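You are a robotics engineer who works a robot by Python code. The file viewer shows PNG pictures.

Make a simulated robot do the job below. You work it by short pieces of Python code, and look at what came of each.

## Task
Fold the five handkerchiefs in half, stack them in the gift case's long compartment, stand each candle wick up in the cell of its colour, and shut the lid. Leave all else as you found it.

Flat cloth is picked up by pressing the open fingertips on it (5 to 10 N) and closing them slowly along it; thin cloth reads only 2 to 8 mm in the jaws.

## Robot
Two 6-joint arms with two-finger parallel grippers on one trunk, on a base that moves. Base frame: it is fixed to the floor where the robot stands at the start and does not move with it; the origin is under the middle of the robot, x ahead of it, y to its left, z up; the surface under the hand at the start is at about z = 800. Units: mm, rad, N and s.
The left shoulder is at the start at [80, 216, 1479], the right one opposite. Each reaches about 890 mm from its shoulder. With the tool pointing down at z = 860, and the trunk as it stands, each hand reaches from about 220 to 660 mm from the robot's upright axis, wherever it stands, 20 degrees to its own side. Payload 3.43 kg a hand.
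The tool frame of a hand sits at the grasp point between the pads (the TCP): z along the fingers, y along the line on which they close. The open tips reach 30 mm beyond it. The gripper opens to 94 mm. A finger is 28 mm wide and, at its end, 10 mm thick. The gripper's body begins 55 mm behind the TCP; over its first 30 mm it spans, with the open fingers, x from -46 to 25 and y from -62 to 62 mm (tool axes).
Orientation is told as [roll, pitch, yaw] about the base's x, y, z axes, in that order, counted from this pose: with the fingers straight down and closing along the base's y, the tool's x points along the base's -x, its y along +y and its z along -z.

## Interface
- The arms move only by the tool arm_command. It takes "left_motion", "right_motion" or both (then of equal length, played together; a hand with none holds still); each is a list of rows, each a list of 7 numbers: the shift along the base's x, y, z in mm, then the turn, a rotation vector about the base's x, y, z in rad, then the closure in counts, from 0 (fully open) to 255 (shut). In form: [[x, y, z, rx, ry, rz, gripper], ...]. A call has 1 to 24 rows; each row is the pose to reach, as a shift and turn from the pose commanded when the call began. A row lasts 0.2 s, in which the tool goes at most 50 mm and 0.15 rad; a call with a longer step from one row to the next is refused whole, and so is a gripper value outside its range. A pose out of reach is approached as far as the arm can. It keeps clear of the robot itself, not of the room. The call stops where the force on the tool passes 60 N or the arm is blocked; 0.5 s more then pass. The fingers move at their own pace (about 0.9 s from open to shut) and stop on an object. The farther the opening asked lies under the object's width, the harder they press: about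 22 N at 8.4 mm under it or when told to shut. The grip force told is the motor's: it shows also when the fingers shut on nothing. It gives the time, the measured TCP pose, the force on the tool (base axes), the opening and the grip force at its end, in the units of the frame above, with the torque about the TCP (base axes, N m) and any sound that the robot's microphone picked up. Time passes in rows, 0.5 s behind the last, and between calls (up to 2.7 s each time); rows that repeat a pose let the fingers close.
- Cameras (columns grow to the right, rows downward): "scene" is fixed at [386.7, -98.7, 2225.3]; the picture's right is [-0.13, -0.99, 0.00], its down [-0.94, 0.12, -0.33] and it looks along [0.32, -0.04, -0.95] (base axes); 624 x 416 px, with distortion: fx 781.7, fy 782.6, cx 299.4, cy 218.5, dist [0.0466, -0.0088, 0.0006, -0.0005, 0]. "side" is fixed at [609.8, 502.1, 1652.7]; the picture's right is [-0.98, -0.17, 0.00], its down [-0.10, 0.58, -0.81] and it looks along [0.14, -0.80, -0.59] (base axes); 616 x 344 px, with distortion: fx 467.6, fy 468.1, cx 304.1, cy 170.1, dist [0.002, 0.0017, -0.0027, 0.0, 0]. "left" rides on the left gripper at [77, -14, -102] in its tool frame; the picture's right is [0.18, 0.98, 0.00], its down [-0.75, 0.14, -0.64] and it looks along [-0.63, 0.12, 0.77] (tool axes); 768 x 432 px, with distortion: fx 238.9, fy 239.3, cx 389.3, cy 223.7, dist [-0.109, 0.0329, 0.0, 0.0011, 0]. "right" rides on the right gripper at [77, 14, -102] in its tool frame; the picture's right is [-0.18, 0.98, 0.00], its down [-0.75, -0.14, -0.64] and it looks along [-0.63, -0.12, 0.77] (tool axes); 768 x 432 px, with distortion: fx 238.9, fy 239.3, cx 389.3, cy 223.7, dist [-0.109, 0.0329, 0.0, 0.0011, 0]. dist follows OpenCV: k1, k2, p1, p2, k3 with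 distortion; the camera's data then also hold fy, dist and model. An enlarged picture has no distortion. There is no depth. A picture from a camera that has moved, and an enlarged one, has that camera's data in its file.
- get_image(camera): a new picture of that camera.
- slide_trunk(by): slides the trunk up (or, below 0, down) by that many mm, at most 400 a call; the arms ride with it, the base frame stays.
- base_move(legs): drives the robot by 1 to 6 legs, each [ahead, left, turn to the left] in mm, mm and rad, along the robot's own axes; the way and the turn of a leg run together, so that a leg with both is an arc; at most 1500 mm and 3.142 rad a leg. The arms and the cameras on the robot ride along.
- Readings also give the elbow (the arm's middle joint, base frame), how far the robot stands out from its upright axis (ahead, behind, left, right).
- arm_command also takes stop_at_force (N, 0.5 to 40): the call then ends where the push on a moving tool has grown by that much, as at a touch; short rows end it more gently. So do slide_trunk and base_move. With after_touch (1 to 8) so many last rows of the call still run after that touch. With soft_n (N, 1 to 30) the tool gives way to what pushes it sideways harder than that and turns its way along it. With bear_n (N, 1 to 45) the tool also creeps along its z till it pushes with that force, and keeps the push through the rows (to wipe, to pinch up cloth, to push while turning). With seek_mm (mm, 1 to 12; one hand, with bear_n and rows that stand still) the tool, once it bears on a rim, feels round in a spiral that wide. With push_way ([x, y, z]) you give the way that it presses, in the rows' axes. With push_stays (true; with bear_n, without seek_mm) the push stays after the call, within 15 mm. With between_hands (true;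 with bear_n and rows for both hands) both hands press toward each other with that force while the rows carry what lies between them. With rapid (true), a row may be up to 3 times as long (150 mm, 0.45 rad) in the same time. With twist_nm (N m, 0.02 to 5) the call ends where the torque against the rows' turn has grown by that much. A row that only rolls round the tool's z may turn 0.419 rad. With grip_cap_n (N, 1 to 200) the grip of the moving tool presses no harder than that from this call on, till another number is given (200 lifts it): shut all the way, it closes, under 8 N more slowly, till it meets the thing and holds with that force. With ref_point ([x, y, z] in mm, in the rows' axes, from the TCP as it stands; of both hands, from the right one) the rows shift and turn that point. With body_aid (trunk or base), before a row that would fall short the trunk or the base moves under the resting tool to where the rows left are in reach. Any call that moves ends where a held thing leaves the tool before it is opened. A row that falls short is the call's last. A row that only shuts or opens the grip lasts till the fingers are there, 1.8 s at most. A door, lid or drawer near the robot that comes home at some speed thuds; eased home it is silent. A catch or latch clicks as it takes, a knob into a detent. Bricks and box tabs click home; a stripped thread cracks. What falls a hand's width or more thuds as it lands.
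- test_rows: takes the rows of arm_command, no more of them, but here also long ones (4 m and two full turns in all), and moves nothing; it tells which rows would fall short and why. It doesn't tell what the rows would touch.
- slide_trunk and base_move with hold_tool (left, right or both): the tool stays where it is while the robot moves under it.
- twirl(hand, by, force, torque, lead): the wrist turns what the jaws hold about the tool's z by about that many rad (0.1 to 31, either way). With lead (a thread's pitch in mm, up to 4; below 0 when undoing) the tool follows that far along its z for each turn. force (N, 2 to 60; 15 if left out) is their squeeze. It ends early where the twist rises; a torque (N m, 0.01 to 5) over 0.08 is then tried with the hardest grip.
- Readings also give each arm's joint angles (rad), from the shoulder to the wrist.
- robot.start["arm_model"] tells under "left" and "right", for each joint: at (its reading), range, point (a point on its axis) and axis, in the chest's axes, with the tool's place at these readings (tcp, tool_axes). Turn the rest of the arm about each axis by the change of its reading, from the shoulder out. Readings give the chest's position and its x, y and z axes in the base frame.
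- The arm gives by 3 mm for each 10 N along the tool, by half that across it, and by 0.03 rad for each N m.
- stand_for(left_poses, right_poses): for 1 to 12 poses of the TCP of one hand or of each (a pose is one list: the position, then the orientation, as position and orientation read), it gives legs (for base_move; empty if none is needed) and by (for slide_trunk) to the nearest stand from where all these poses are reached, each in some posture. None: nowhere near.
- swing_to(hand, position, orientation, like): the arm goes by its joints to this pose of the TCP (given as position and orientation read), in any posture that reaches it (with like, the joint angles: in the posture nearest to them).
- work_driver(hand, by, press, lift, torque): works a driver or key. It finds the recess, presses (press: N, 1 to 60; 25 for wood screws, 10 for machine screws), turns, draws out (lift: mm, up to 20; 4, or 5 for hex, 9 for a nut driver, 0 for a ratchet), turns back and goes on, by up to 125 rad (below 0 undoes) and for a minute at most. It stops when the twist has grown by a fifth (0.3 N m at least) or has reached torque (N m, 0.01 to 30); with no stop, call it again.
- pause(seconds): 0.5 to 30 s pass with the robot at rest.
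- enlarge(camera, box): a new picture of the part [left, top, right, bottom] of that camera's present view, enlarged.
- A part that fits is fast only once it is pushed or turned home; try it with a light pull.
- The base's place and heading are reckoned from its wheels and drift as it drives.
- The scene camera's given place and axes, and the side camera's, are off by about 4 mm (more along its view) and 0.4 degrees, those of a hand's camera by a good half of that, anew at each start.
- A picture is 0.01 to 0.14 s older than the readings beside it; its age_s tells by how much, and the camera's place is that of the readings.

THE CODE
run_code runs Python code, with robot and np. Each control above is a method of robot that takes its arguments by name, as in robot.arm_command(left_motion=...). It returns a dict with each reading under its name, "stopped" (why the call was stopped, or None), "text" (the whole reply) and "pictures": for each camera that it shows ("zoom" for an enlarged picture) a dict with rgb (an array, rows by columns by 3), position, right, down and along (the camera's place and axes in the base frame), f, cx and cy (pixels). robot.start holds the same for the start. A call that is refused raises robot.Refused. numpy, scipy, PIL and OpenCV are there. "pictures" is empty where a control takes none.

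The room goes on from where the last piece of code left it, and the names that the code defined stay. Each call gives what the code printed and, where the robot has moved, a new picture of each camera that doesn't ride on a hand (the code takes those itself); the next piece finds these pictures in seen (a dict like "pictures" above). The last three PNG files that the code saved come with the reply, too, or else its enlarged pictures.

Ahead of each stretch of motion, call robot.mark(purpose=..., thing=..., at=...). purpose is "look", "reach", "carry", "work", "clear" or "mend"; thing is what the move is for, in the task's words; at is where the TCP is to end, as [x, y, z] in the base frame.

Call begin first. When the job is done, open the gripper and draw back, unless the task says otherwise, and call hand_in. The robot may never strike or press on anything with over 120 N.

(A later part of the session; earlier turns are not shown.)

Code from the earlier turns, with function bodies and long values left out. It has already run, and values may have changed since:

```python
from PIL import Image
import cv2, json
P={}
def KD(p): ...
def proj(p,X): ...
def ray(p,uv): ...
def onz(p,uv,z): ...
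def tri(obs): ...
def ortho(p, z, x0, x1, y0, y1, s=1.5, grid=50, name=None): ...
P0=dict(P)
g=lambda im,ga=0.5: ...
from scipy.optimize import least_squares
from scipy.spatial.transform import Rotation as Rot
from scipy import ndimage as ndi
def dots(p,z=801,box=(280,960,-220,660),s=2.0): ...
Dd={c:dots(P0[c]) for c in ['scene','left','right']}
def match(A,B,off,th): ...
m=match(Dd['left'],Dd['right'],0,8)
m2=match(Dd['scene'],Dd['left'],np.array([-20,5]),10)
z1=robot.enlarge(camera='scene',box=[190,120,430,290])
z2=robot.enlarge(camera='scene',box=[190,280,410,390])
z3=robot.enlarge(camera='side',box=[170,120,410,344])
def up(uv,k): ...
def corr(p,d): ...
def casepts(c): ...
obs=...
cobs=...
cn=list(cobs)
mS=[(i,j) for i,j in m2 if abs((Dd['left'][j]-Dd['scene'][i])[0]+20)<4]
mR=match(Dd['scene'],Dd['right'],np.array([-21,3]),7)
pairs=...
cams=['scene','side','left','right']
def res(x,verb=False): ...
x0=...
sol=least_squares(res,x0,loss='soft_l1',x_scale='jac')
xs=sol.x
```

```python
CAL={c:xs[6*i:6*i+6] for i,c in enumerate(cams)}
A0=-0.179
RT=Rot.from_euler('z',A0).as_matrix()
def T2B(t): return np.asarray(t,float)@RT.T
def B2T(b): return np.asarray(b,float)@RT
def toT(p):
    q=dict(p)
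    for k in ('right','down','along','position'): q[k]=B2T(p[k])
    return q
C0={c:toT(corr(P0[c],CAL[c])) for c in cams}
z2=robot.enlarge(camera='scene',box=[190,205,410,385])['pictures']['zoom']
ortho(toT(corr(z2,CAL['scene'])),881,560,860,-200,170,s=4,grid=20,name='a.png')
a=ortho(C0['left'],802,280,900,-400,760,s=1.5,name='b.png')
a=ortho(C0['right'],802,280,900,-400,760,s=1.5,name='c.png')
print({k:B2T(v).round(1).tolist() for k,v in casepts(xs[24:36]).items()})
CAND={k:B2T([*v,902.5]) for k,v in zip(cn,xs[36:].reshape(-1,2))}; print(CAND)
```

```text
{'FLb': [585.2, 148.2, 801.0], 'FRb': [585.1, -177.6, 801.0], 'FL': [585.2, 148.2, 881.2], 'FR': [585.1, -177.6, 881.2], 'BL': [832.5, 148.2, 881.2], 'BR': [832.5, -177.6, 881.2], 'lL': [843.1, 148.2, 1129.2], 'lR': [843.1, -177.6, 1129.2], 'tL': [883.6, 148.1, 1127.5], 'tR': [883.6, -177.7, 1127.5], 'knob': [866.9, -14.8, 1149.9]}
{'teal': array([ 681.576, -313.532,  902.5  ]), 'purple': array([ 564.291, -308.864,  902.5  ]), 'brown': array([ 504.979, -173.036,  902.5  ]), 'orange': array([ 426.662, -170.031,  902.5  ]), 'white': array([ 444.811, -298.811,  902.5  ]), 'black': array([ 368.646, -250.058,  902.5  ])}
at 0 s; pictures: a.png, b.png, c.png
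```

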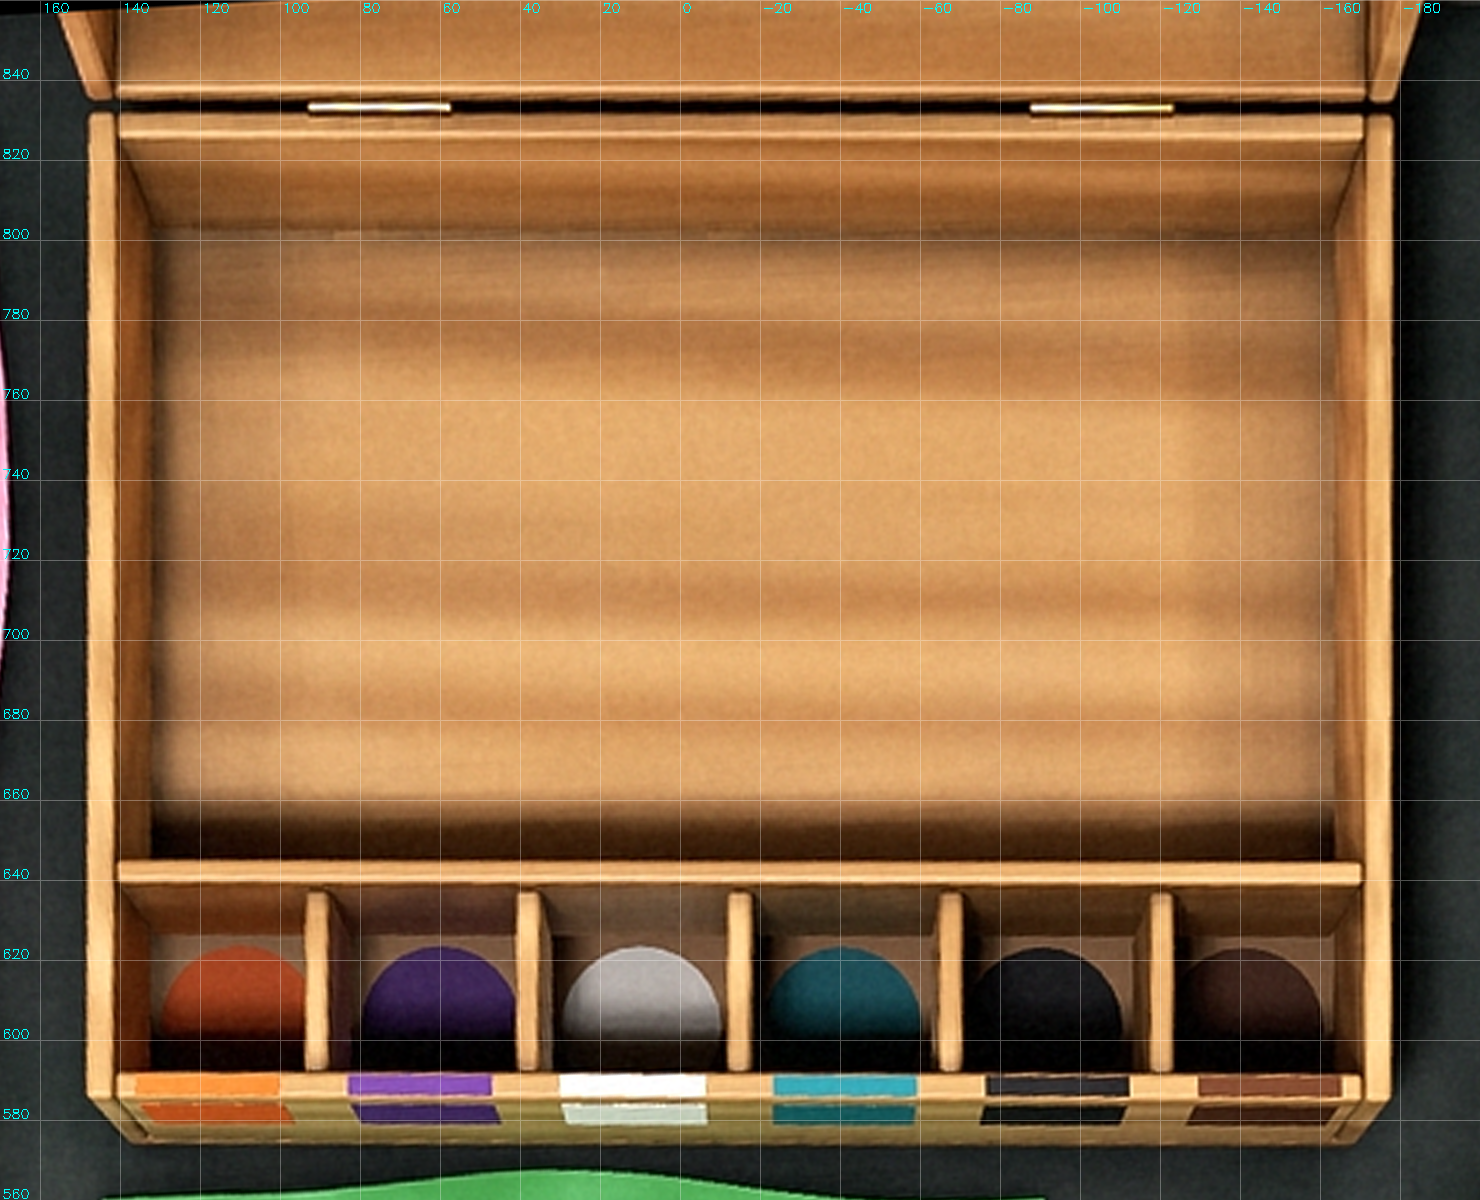

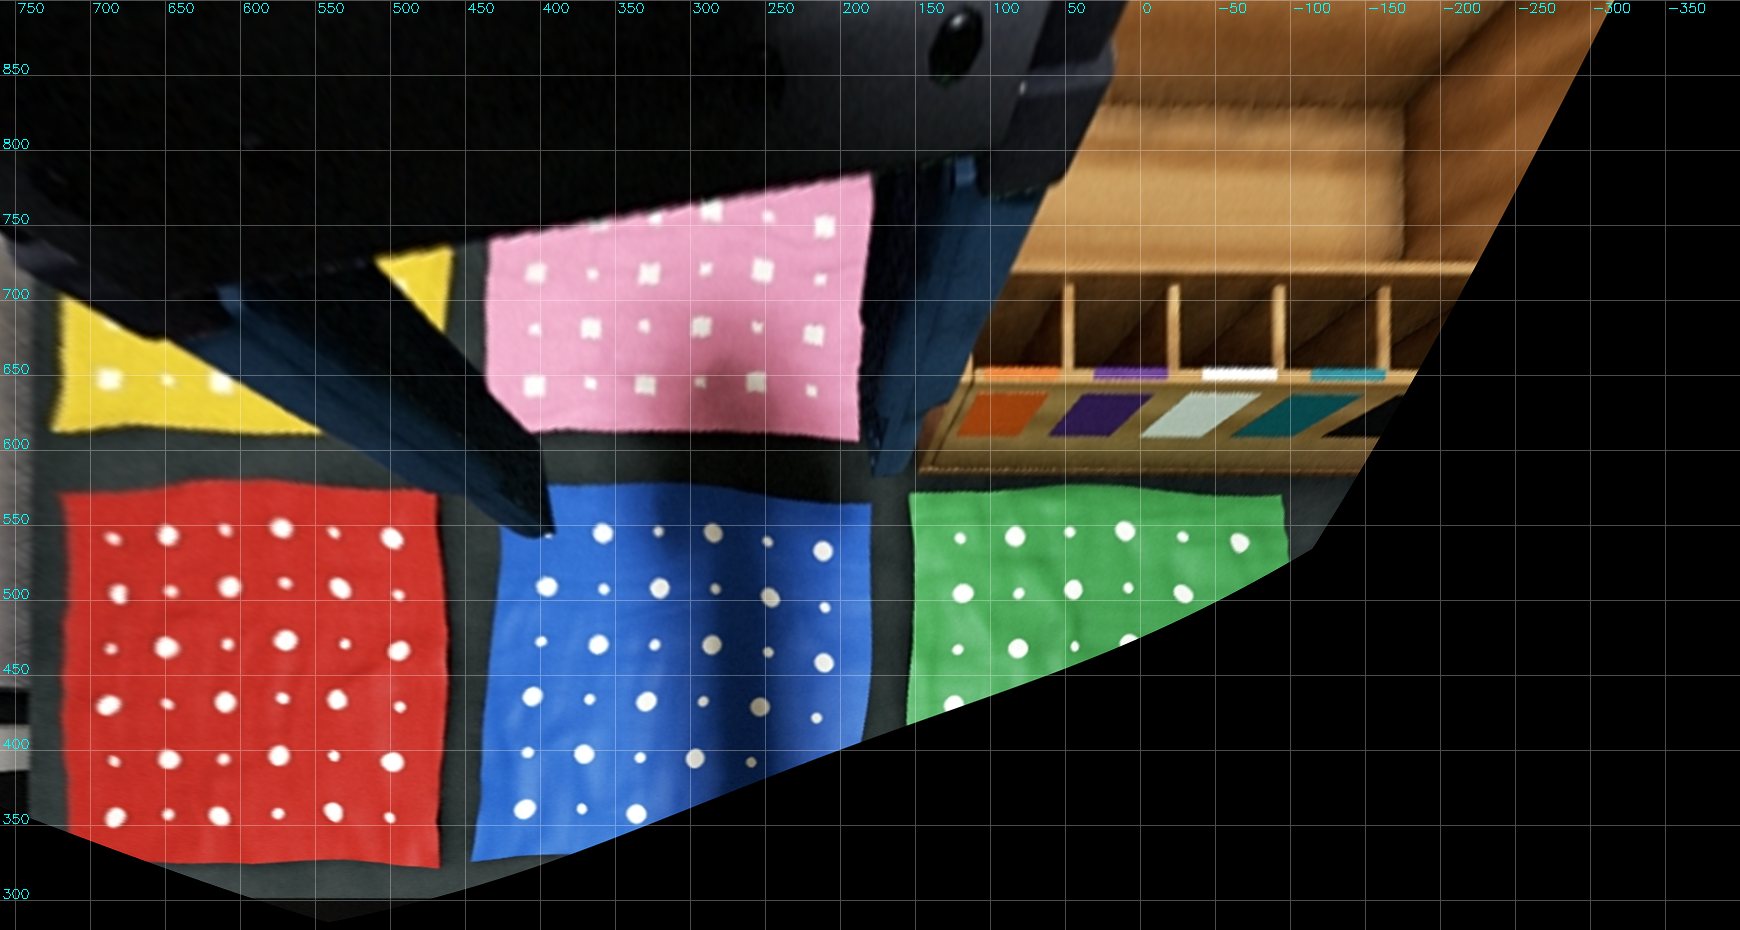

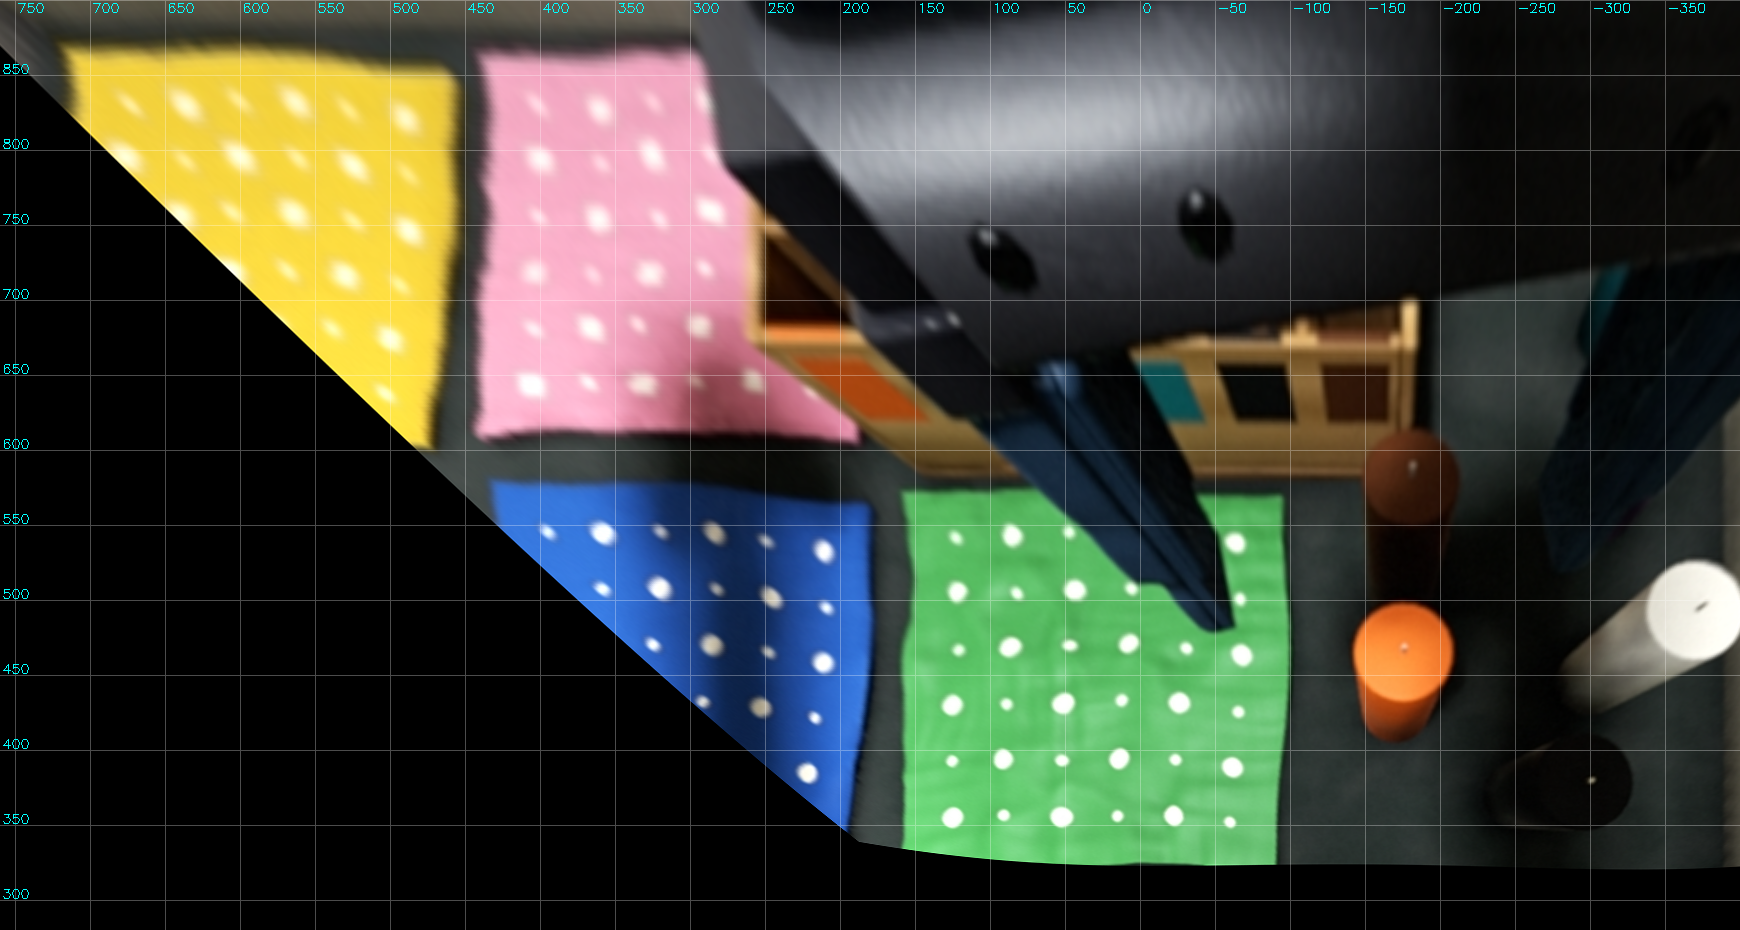

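```python
from scipy.interpolate import PchipInterpolator
R0=np.diag([-1.,1,-1])
TF=dict(a=A0,o=np.zeros(3))     # table frame in the reckoned base frame
def RTm(): return Rot.from_euler('z',TF['a']).as_matrix()
def T2B(t): return np.asarray(t,float)@RTm().T+TF['o']
def B2T(b): return (np.asarray(b,float)-TF['o'])@RTm()
def toT(p):
    q=dict(p)
    for k in ('right','down','along'): q[k]=np.asarray(p[k])@RTm()
    q['position']=B2T(p['position']); return q
def ori(yaw,tilt=0,lean=0):   # table frame; tilt>0: fingers point forward (+u); lean>0: fingers point left (+v)
    return Rot.from_euler('x',lean).as_matrix()@Rot.from_euler('y',-tilt).as_matrix()@Rot.from_euler('z',yaw).as_matrix()@R0
def rpy2R(o): return Rot.from_euler('xyz',o).as_matrix()@R0
S={'r':robot.start}
CMD={h:[np.array(robot.start[h+'_position'],float),rpy2R(robot.start[h+'_orientation']),0.] for h in ('left','right')}  # base frame
def sync(hands=('left','right')):
    for h in hands:
        CMD[h][0]=np.array(S['r'][h+'_position'],float); CMD[h][1]=rpy2R(S['r'][h+'_orientation'])
def cur(h): return B2T(CMD[h][0]),RTm().T@CMD[h][1],CMD[h][2]
def meas(h): return B2T(S['r'][h+'_position']),RTm().T@rpy2R(S['r'][h+'_orientation'])
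def cnt(mm): return float(np.clip(255*(1-mm/94.),0,255))
def show(r=None):
    r=r or S['r']
    print('t',r['t'],'stopped',r['stopped'],'base',r['robot x, y, heading'],'chest z',r['chest position'][2])
    for h in ('left','right'):
        p=B2T(r[h+'_position']); R=RTm().T@rpy2R(r[h+'_orientation'])
        print(' ',h,'T',p.round(1),'z',R[:,2].round(3),'y',R[:,1].round(3),'F',(np.array(r[h+'_ft_force'])@RTm()).round(1),'M',(np.array(r[h+'_wrist_torque'])@RTm()).round(2),'open',r[h+'_opening'],'gf',r[h+'_gripper_force'],'q',r[h+'_joint angles'])
    for l in r['text'].split('\n'):
        if any(w in l.lower() for w in ('sound','heard','click','thud','short','bump','fell')): print('  !!',l)
def plan(wps,v=45,w=0.135,ease=True,n=None):
    """wps: {hand:[(posT,RT,grip),...]} same length; returns {hand:[(pos,R,g)...]} rows"""
    hs=list(wps); pts={h:[cur(h)]+list(wps[h]) for h in hs}; K=len(pts[hs[0]])
    for h in hs:
        for i in range(1,K):
            p,R,g_=pts[h][i]; pp,Rp,gp=pts[h][i-1]
            pts[h][i]=(np.array(pp if p is None else p,float),Rp if R is None else R,gp if g_ is None else g_)
    vs=np.broadcast_to(v,(K-1,))
    d=[max(max(np.linalg.norm(pts[h][i+1][0]-pts[h][i][0])/vs[i],np.linalg.norm(Rot.from_matrix(pts[h][i+1][1]@pts[h][i][1].T).as_rotvec())/w) for h in hs)+1e-3 for i in range(K-1)]
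    s=np.r_[0,np.cumsum(d)]
    F={}
    for h in hs:
        Y=np.array([np.r_[p,Rot.from_matrix(R@pts[h][0][1].T).as_rotvec(),g_] for p,R,g_ in pts[h]])
        F[h]=PchipInterpolator(s,Y,axis=0)
    N=n or max(1,int(np.ceil(s[-1]+(1.2 if ease else 0))))
    while True:
        wt=np.ones(N)
        if ease and N>=4: wt[0]=0.55; wt[-1]=0.4; wt[-2]=0.8
        t=np.cumsum(wt)/wt.sum()*s[-1]
        out={h:[(y[:3],Rot.from_rotvec(y[3:6]).as_matrix()@pts[h][0][1],float(np.clip(y[6],0,255))) for y in F[h](t)] for h in hs}
        ok=True
        for h in hs:
            seq=[pts[h][0]]+out[h]
            for a,b in zip(seq,seq[1:]):
                if np.linalg.norm(b[0]-a[0])>49.5 or np.linalg.norm(Rot.from_matrix(b[1]@a[1].T).as_rotvec())>0.148: ok=False
        if ok: return out
        N+=1
def torows(h,seq):
    p0,R0_,_=CMD[h]
    return [[*map(float,T2B(p)-p0),*map(float,Rot.from_matrix(RTm()@R@R0_.T).as_rotvec()),float(g_)] for p,R,g_ in seq]
def test(pl):
    n=len(next(iter(pl.values()))); idx=np.unique(np.linspace(0,n-1,min(n,24)).round().astype(int))
    r=robot.test_rows(**{h+'_motion':torows(h,[pl[h][i] for i in idx]) for h in pl}); print(n,'rows:',r['text']); return r
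def run(pl,quiet=False,**kw):
    n=len(next(iter(pl.values()))); k=int(np.ceil(n/24)); cuts=np.linspace(0,n,k+1).round().astype(int)
    for a,b in zip(cuts,cuts[1:]):
        r=robot.arm_command(**{h+'_motion':torows(h,pl[h][a:b]) for h in pl},**kw); S['r']=r
        for h in pl:
            p,R,g_=pl[h][b-1]; CMD[h]=[T2B(p),RTm()@R,g_]
        if r['stopped']:
            sync(list(pl)); break
    if not quiet or r['stopped']: show(r)
    return r
def mark(purpose,thing,atT): robot.mark(purpose=purpose,thing=thing,at=[float(round(x,1)) for x in T2B(atT)])
# own arm model
AM=robot.start['arm_model']
def fk(h,q):
    m_=AM[h]; R=np.eye(3); t=np.zeros(3); pts=[]
    for i in range(7):
        ax=np.array(m_['axis'][i]); pt=np.array(m_['point'][i]); pts.append(R@pt+t)
        if i==2: continue
        Ri=Rot.from_rotvec(ax/np.linalg.norm(ax)*(q[i]-m_['at'][i])).as_matrix()
        t=R@(pt-Ri@pt)+t; R=R@Ri
    return R@np.array(m_['tcp'])+t,R@np.array(m_['tool_axes']).T,pts
def ik(h,pT,RT_,base,q0=None):
    # base=(u,v,heading in T,chest z)
    Rb=Rot.from_euler('z',base[2]).as_matrix(); o=np.array([base[0],base[1],base[3]])
    p=Rb.T@(np.array(pT)-o); R=Rb.T@RT_
    rg=np.array(AM[h]['range']); ii=[0,1,3,4,5,6]
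    def f(x):
        q=np.zeros(7);q[ii]=x; a,b,_=fk(h,q); return np.r_[a-p,200*Rot.from_matrix(b@R.T).as_rotvec()]
    if q0 is None:
        q0=np.array([0,0.4,0,1.3,0,-1.5,0.]); yaw=np.arctan2(-R[0,1],R[1,1]); q0[6]=yaw if h=='left' else -yaw
    s=least_squares(f,np.clip(np.array(q0)[ii],rg[ii,0]+1e-3,rg[ii,1]-1e-3),bounds=(rg[ii,0],rg[ii,1]))
    q=np.zeros(7);q[ii]=s.x
    mar=np.minimum(s.x-rg[ii,0],rg[ii,1]-s.x)
    return q,float(np.linalg.norm(s.fun)),float(mar.min()),Rb@fk(h,q)[2][3]+o
YL,YR=-np.pi/2,np.pi/2
def pair(u,v,ztip,tilt,half=75):
    o={}
    for h,y,sg in (('left',YL,1),('right',YR,-1)):
        R=ori(y,tilt); o[h]=(np.array([u,v+sg*half,ztip])-30*R[:,2],R)
    return o
key={'green':pair(450,30,802,0),'gup':pair(500,20,1000,0.55),'blue':pair(450,309,802,0),'bup':pair(500,250,1000,0.55),'pink':pair(736,310,802,0),'pup':pair(700,290,1000,0.55),'in0':pair(790,-15,1000,0.6),'in1':pair(800,-15,915,0.6),'in2':pair(700,-15,822,0.3)}
for base in [(0,0,0,1300),(0,0,0,1380),(100,0,0,1380),(100,130,0,1380),(100,130,0,1320),(130,130,0,1380)]:
    print(base)
    for k,d in key.items():
        print('   ',k,[ (round(e,1),round(m_,2),q[[3,5]].round(2).tolist()) for q,e,m_,el in (ik(h,*d[h],base) for h in d)])
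```

```text
(0, 0, 0, 1300)
    green [(0.0, 0.03, [1.86, -1.98]), (0.0, 0.04, [1.79, -1.96])]
    gup [(4.1, 0.0, [2.34, -2.01]), (3.6, 0.0, [2.29, -2.01])]
    blue [(0.0, 0.04, [1.79, -1.96]), (0.0, 0.35, [0.95, -1.65])]
    bup [(4.2, 0.0, [2.36, -2.01]), (0.0, 0.1, [1.72, -1.91])]
    pink [(31.6, 0.18, [0.22, -1.2]), (115.9, 0.18, [0.22, -0.97])]
    pup [(0.0, 0.3, [1.59, -1.71]), (0.0, 0.64, [0.69, -1.36])]
    in0 [(0.0, 0.57, [1.17, -1.44]), (0.0, 0.55, [1.22, -1.46])]
    in1 [(0.0, 0.81, [0.96, -1.2]), (0.0, 0.79, [1.02, -1.22])]
    in2 [(0.0, 0.58, [1.05, -1.42]), (0.0, 0.56, [1.1, -1.44])]
(0, 0, 0, 1380)
    green [(0.0, 0.27, [1.65, -1.73]), (0.0, 0.29, [1.58, -1.72])]
    gup [(0.0, 0.24, [2.23, -1.76]), (0.0, 0.23, [2.18, -1.77])]
    blue [(0.0, 0.29, [1.58, -1.72]), (0.0, 0.49, [0.52, -1.32])]
    bup [(0.0, 0.25, [2.24, -1.76]), (0.0, 0.28, [1.62, -1.72])]
    pink [(57.5, 0.18, [0.22, -1.01]), (142.0, 0.18, [0.22, -0.83])]
    pup [(0.0, 0.5, [1.5, -1.51]), (0.0, 0.33, [0.37, -1.1])]
    in0 [(0.0, 0.76, [1.05, -1.25]), (0.0, 0.74, [1.09, -1.26])]
    in1 [(0.0, 0.65, [0.68, -0.94]), (0.0, 0.72, [0.76, -0.97])]
    in2 [(0.0, 0.69, [0.72, -1.14]), (0.0, 0.76, [0.79, -1.17])]
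(100, 0, 0, 1380)
    green [(0.0, 0.26, [1.93, -1.75]), (0.0, 0.25, [1.85, -1.75])]
    gup [(0.0, 0.08, [2.48, -1.81]), (0.0, 0.14, [2.42, -1.84])]
    blue [(0.0, 0.25, [1.86, -1.75]), (0.0, 0.46, [1.04, -1.55])]
    bup [(0.0, 0.07, [2.5, -1.79]), (0.0, 0.14, [1.84, -1.86])]
    pink [(0.0, 0.5, [0.54, -1.32]), (83.9, 0.18, [0.22, -0.95])]
    pup [(0.0, 0.34, [1.88, -1.67]), (0.0, 0.51, [1.14, -1.49])]
    in0 [(0.0, 0.53, [1.56, -1.48]), (0.0, 0.52, [1.6, -1.49])]
    in1 [(0.0, 0.78, [1.34, -1.23]), (0.0, 0.77, [1.38, -1.24])]
    in2 [(0.0, 0.62, [1.33, -1.39]), (0.0, 0.61, [1.37, -1.39])]
(100, 130, 0, 1380)
    green [(0.0, 0.26, [1.73, -1.74]), (0.0, 0.26, [1.97, -1.74])]
    gup [(0.0, 0.12, [2.24, -1.89]), (0.0, 0.0, [2.56, -1.73])]
    blue [(0.0, 0.26, [1.97, -1.74]), (0.0, 0.3, [1.54, -1.71])]
    bup [(0.0, 0.0, [2.56, -1.73]), (0.0, 0.11, [2.21, -1.89])]
    pink [(0.0, 0.56, [0.8, -1.45]), (33.2, 0.18, [0.22, -1.07])]
    pup [(0.0, 0.33, [1.98, -1.67]), (0.0, 0.38, [1.59, -1.62])]
    in0 [(0.0, 0.59, [1.3, -1.42]), (0.0, 0.51, [1.67, -1.5])]
    in1 [(0.0, 0.84, [1.04, -1.17]), (0.0, 0.76, [1.45, -1.24])]
    in2 [(0.0, 0.7, [1.02, -1.31]), (0.0, 0.6, [1.44, -1.41])]
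(100, 130, 0, 1320)
    green [(0.0, 0.08, [1.89, -1.93]), (0.0, 0.07, [2.14, -1.94])]
    gup [(10.8, 0.0, [2.33, -2.01]), (31.0, 0.0, [2.57, -2.01])]
    blue [(0.0, 0.07, [2.14, -1.94]), (0.0, 0.11, [1.7, -1.89])]
    bup [(32.0, 0.0, [2.57, -2.01]), (10.8, 0.0, [2.31, -2.01])]
    pink [(0.0, 0.34, [1.05, -1.66]), (13.0, 0.18, [0.22, -1.22])]
    pup [(0.0, 0.16, [2.06, -1.85]), (0.0, 0.24, [1.67, -1.77])]
    in0 [(0.0, 0.45, [1.39, -1.56]), (0.0, 0.35, [1.75, -1.66])]
    in1 [(0.0, 0.67, [1.2, -1.33]), (0.0, 0.59, [1.58, -1.41])]
    in2 [(0.0, 0.51, [1.22, -1.5]), (0.0, 0.42, [1.6, -1.59])]
(130, 130, 0, 1380)
    green [(0.0, 0.26, [1.79, -1.75]), (0.0, 0.28, [2.04, -1.73])]
    gup [(0.0, 0.08, [2.29, -1.92]), (19.3, 0.0, [2.57, -1.7])]
    blue [(0.0, 0.28, [2.04, -1.73]), (0.0, 0.28, [1.6, -1.72])]
    bup [(20.3, 0.0, [2.57, -1.7]), (0.0, 0.08, [2.26, -1.93])]
    pink [(0.0, 0.47, [1.02, -1.54]), (16.1, 0.18, [0.22, -1.12])]
    pup [(0.0, 0.31, [2.08, -1.7]), (0.0, 0.34, [1.69, -1.67])]
    in0 [(0.0, 0.53, [1.43, -1.48]), (0.0, 0.46, [1.79, -1.54])]
    in1 [(0.0, 0.77, [1.2, -1.24]), (0.0, 0.72, [1.58, -1.29])]
    in2 [(0.0, 0.64, [1.17, -1.37]), (0.0, 0.57, [1.56, -1.44])]
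at 0 s; pictures: none, as the robot has not moved
```

```python
for base in [(0,0,0.179,1380),(0,0,0.179,1350)]:
    print(base)
    for k in ['green','gup','in0','in1','in2']:
        d=key[k];print('   ',k,[ (round(e,1),round(m_,2),q[[3,5]].round(2).tolist()) for q,e,m_,el in (ik(h,*d[h],base) for h in d)])
print(cur('left')[0],cur('right')[0])
pl=plan({'left':[([465,190,1000],ori(-0.75),cnt(70))],'right':[([335,-100,995],ori(0.95),cnt(70))]})
test(pl)
```

```text
(0, 0, 0.179, 1380)
    green [(0.0, 0.31, [1.5, -1.7]), (0.0, 0.26, [1.71, -1.74])]
    gup [(0.0, 0.27, [2.1, -1.73]), (0.0, 0.21, [2.3, -1.79])]
    in0 [(0.0, 0.64, [0.68, -1.07]), (0.0, 0.64, [1.33, -1.37])]
    in1 [(16.9, 0.18, [0.22, -0.67]), (0.0, 0.9, [1.07, -1.1])]
    in2 [(11.8, 0.18, [0.22, -0.86]), (0.0, 0.72, [1.08, -1.29])]
(0, 0, 0.179, 1350)
    green [(0.0, 0.21, [1.59, -1.79]), (0.0, 0.17, [1.8, -1.84])]
    gup [(0.0, 0.18, [2.15, -1.83]), (0.0, 0.11, [2.35, -1.9])]
    in0 [(0.0, 0.74, [0.77, -1.16]), (0.0, 0.56, [1.38, -1.44])]
    in1 [(7.2, 0.18, [0.22, -0.74]), (0.0, 0.81, [1.15, -1.19])]
    in2 [(0.5, 0.18, [0.22, -0.94]), (0.0, 0.62, [1.18, -1.38])]
[496.122 252.771 999.4  ] [ 431.2   -161.812  999.4  ]
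9 rows: every row is in reach
at 0 s; pictures: scene, side
```

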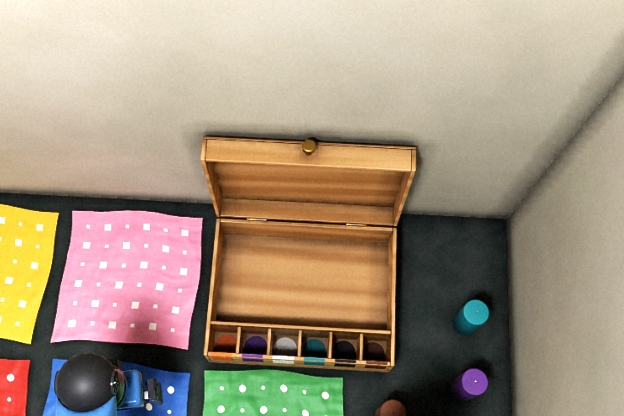

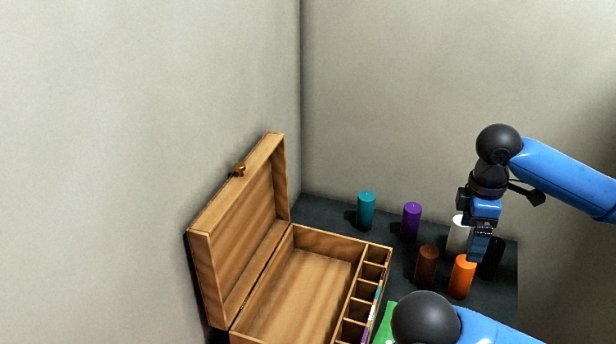

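```python
mark('look','room for the base at the table, on the way to the green handkerchief',[335,-100,995])
run(pl)
def pic(c,name=None,k=2,ga=1.0):
    p=robot.get_image(camera=c)['pictures'][c]
    if name:
        im=p['rgb'] if ga==1 else g(p['rgb'],ga)
        Image.fromarray(im).resize((int(im.shape[1]*k),int(im.shape[0]*k)),Image.LANCZOS).save(name)
    return p
P1={'left':pic('left','l.png'),'right':pic('right','r.png',ga=0.6)}
```

```text
t 2.3 stopped None base [0.7, -3.0, 0.002] chest z 1478.8
  left T [ 464.4  189.8 1000. ] z [ 0.003  0.004 -1.   ] y [0.684 0.73  0.005] F [0.1 0.2 0.3] M [-0.08 -0.11 -0.12] open 71.0 gf 0.0 q [-0.267, 0.215, 0.0, 1.7, -0.005, -1.913, -0.667]
  right T [ 335.  -100.3  995.1] z [ 0.001  0.002 -1.   ] y [-0.813  0.582 -0.   ] F [-0.4  0.5 -1. ] M [-0.04  0.01  0.14] open 70.5 gf 0.0 q [-0.241, -0.3, 0.0, 2.234, 0.002, -1.934, -0.529]
at 2 s; pictures: scene, side, l.png, r.png
```

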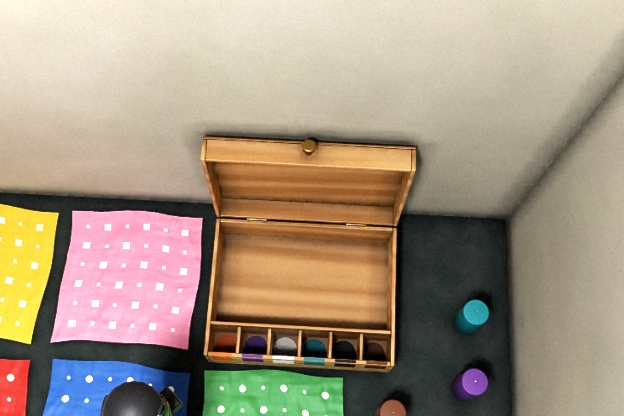

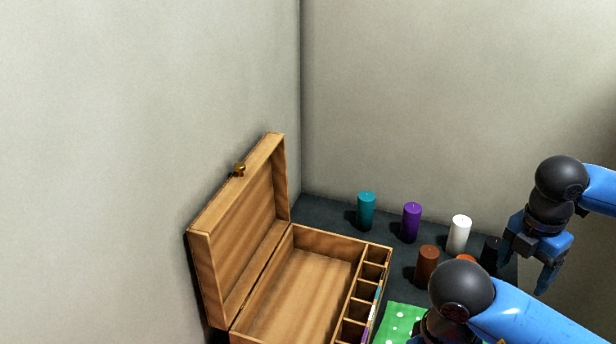

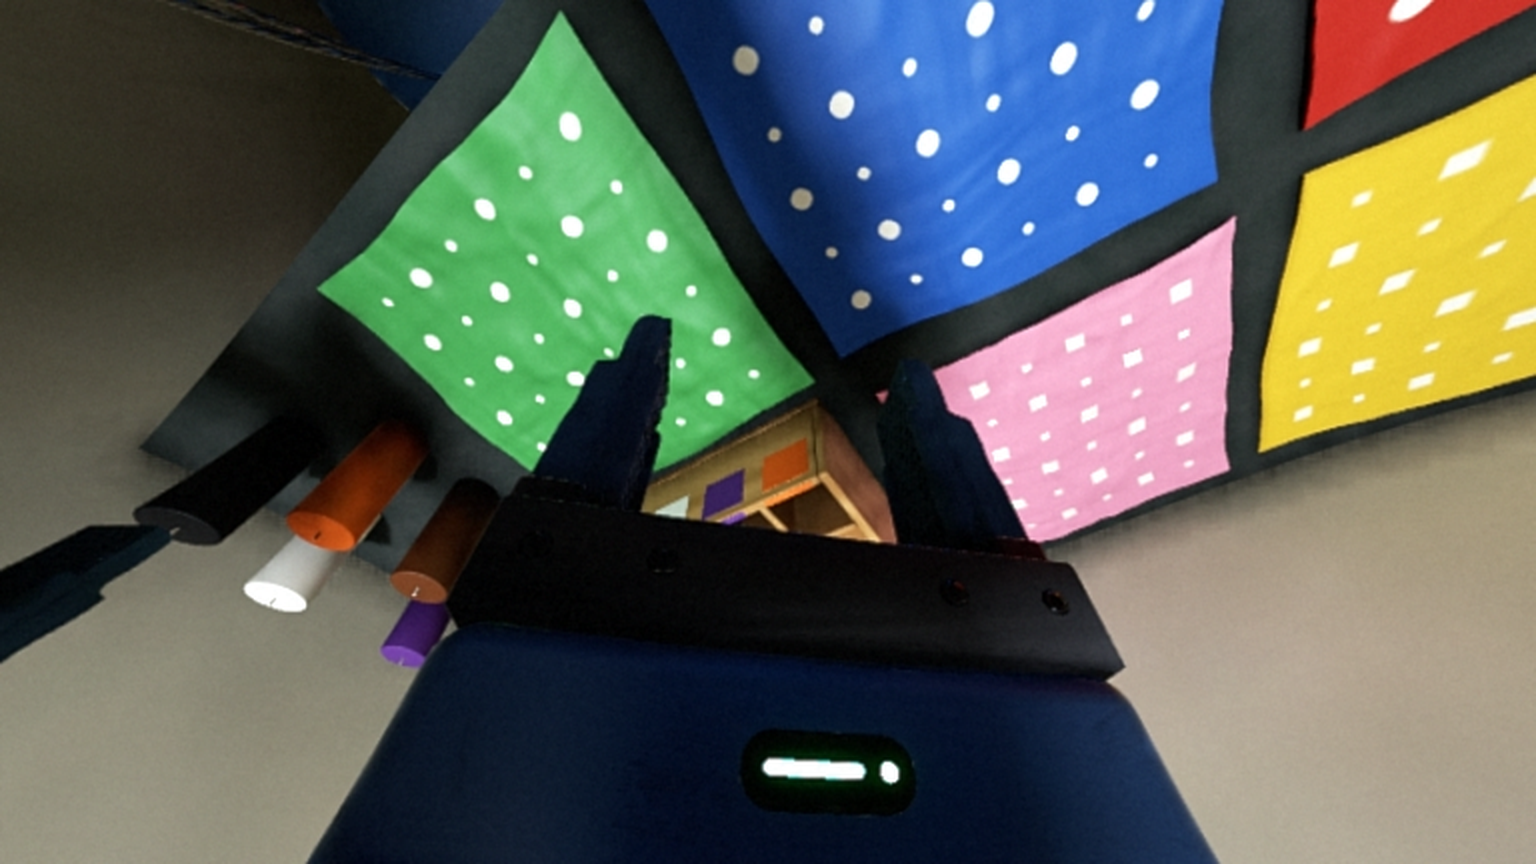

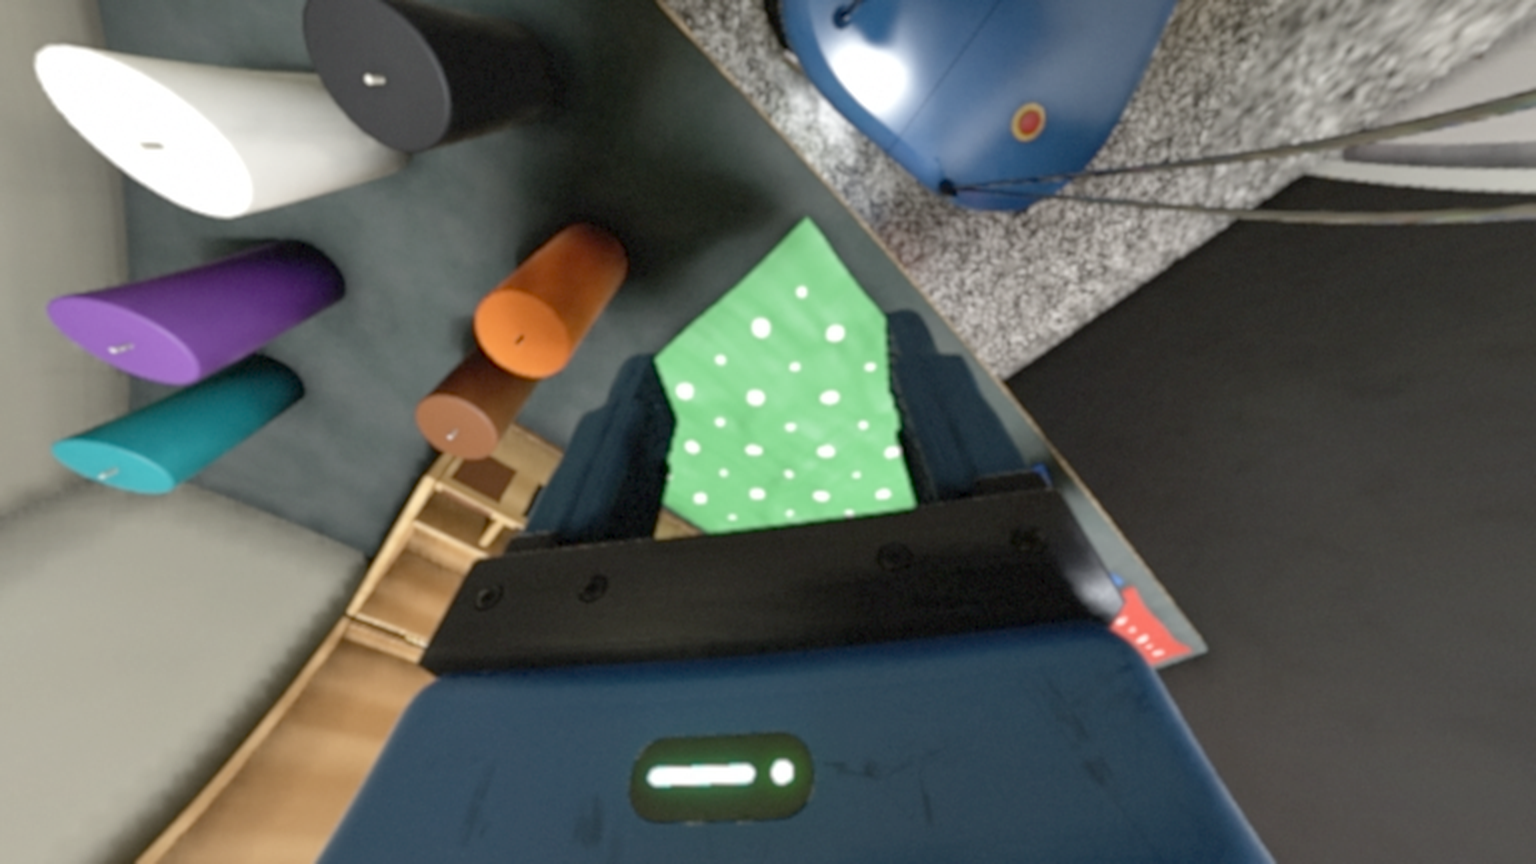

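```python
def camcorr(h,p):
    # hand camera correction kept in the camera's own axes
    R_0=np.array([P0[h][k] for k in ('right','down','along')]); R_1=np.array([p[k] for k in ('right','down','along')])
    M=R_1.T@R_0; d=CAL[h]; return corr(p,np.r_[M@d[:3],M@d[3:]])
def cT(c,p): return toT(camcorr(c,p)) if c in ('left','right') else toT0(corr(p,CAL[c]))
def toT0(p):
    q=dict(p)
    for k in ('right','down','along','position'): q[k]=np.asarray(p[k])@RT
    return q
pr=cT('right',P1['right']); print(pr['position'])
for uv in [(1005,378),(1150,280),(1305,178),(1400,140),(1520,95)]: print('floor',onz(pr,up(uv,2),0).round())
for uv in [(785,0),(790,45),(850,118),(950,203),(1020,211),(1090,165),(1178,0),(1028,122)]:
    print(uv,[ (onz(pr,up(uv,2),z)[:2].round().tolist(), T2B(onz(pr,up(uv,2),z))[:2].round().tolist()) for z in (100,200,300)])
for uv in [(660,5),(830,185),(1005,380),(1205,650)]: print('edge',onz(pr,up(uv,2),801).round(),onz(pr,up(uv,2),0).round())
q=dict(pr); q['rgb']=g(pr['rgb'],0.6)
ortho(q,0,-900,600,-500,1300,s=0.6,grid=100,name='a.png')
ortho(q,220,-500,500,-400,700,s=1,grid=100,name='b.png')
ortho(cT('left',P1['left']),802,280,900,-400,760,s=1.5,name='c.png');
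```

```text
[ 278.702 -153.011 1096.685]
floor [329. 764.   0.]
floor [-78. 775.   0.]
floor [-403.  786.    0.]
floor [-534.  839.    0.]
floor [-656.  898.    0.]
(785, 0) [([200.0, -208.0], [160.0, -240.0]), ([208.0, -203.0], [168.0, -236.0]), ([216.0, -197.0], [177.0, -232.0])]
(790, 45) [([236.0, -161.0], [203.0, -201.0]), ([240.0, -160.0], [208.0, -201.0]), ([244.0, -160.0], [212.0, -201.0])]
(850, 118) [([237.0, -9.0], [232.0, -51.0]), ([241.0, -24.0], [233.0, -66.0]), ([245.0, -38.0], [235.0, -81.0])]
(950, 203) [([193.0, 239.0], [233.0, 201.0]), ([202.0, 200.0], [234.0, 161.0]), ([211.0, 160.0], [236.0, 120.0])]
(1020, 211) [([99.0, 351.0], [160.0, 328.0]), ([117.0, 301.0], [169.0, 275.0]), ([135.0, 250.0], [178.0, 222.0])]
(1090, 165) [([-43.0, 372.0], [23.0, 373.0]), ([-11.0, 319.0], [46.0, 316.0]), ([21.0, 266.0], [68.0, 258.0])]
(1178, 0) [([-243.0, 243.0], [-196.0, 282.0]), ([-191.0, 203.0], [-151.0, 234.0]), ([-138.0, 164.0], [-107.0, 186.0])]
(1028, 122) [([9.0, 223.0], [49.0, 218.0]), ([36.0, 185.0], [69.0, 176.0]), ([63.0, 147.0], [88.0, 134.0])]
edge [ 297. -211.  801.] [ 348. -369.    0.]
edge [296. -93. 801.] [344.  68.   0.]
edge [293.  96. 801.] [332. 770.   0.]
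edge [306. 728. 801.] [ 378. 3116.    0.]
at 2 s; pictures: a.png, b.png, c.png
```

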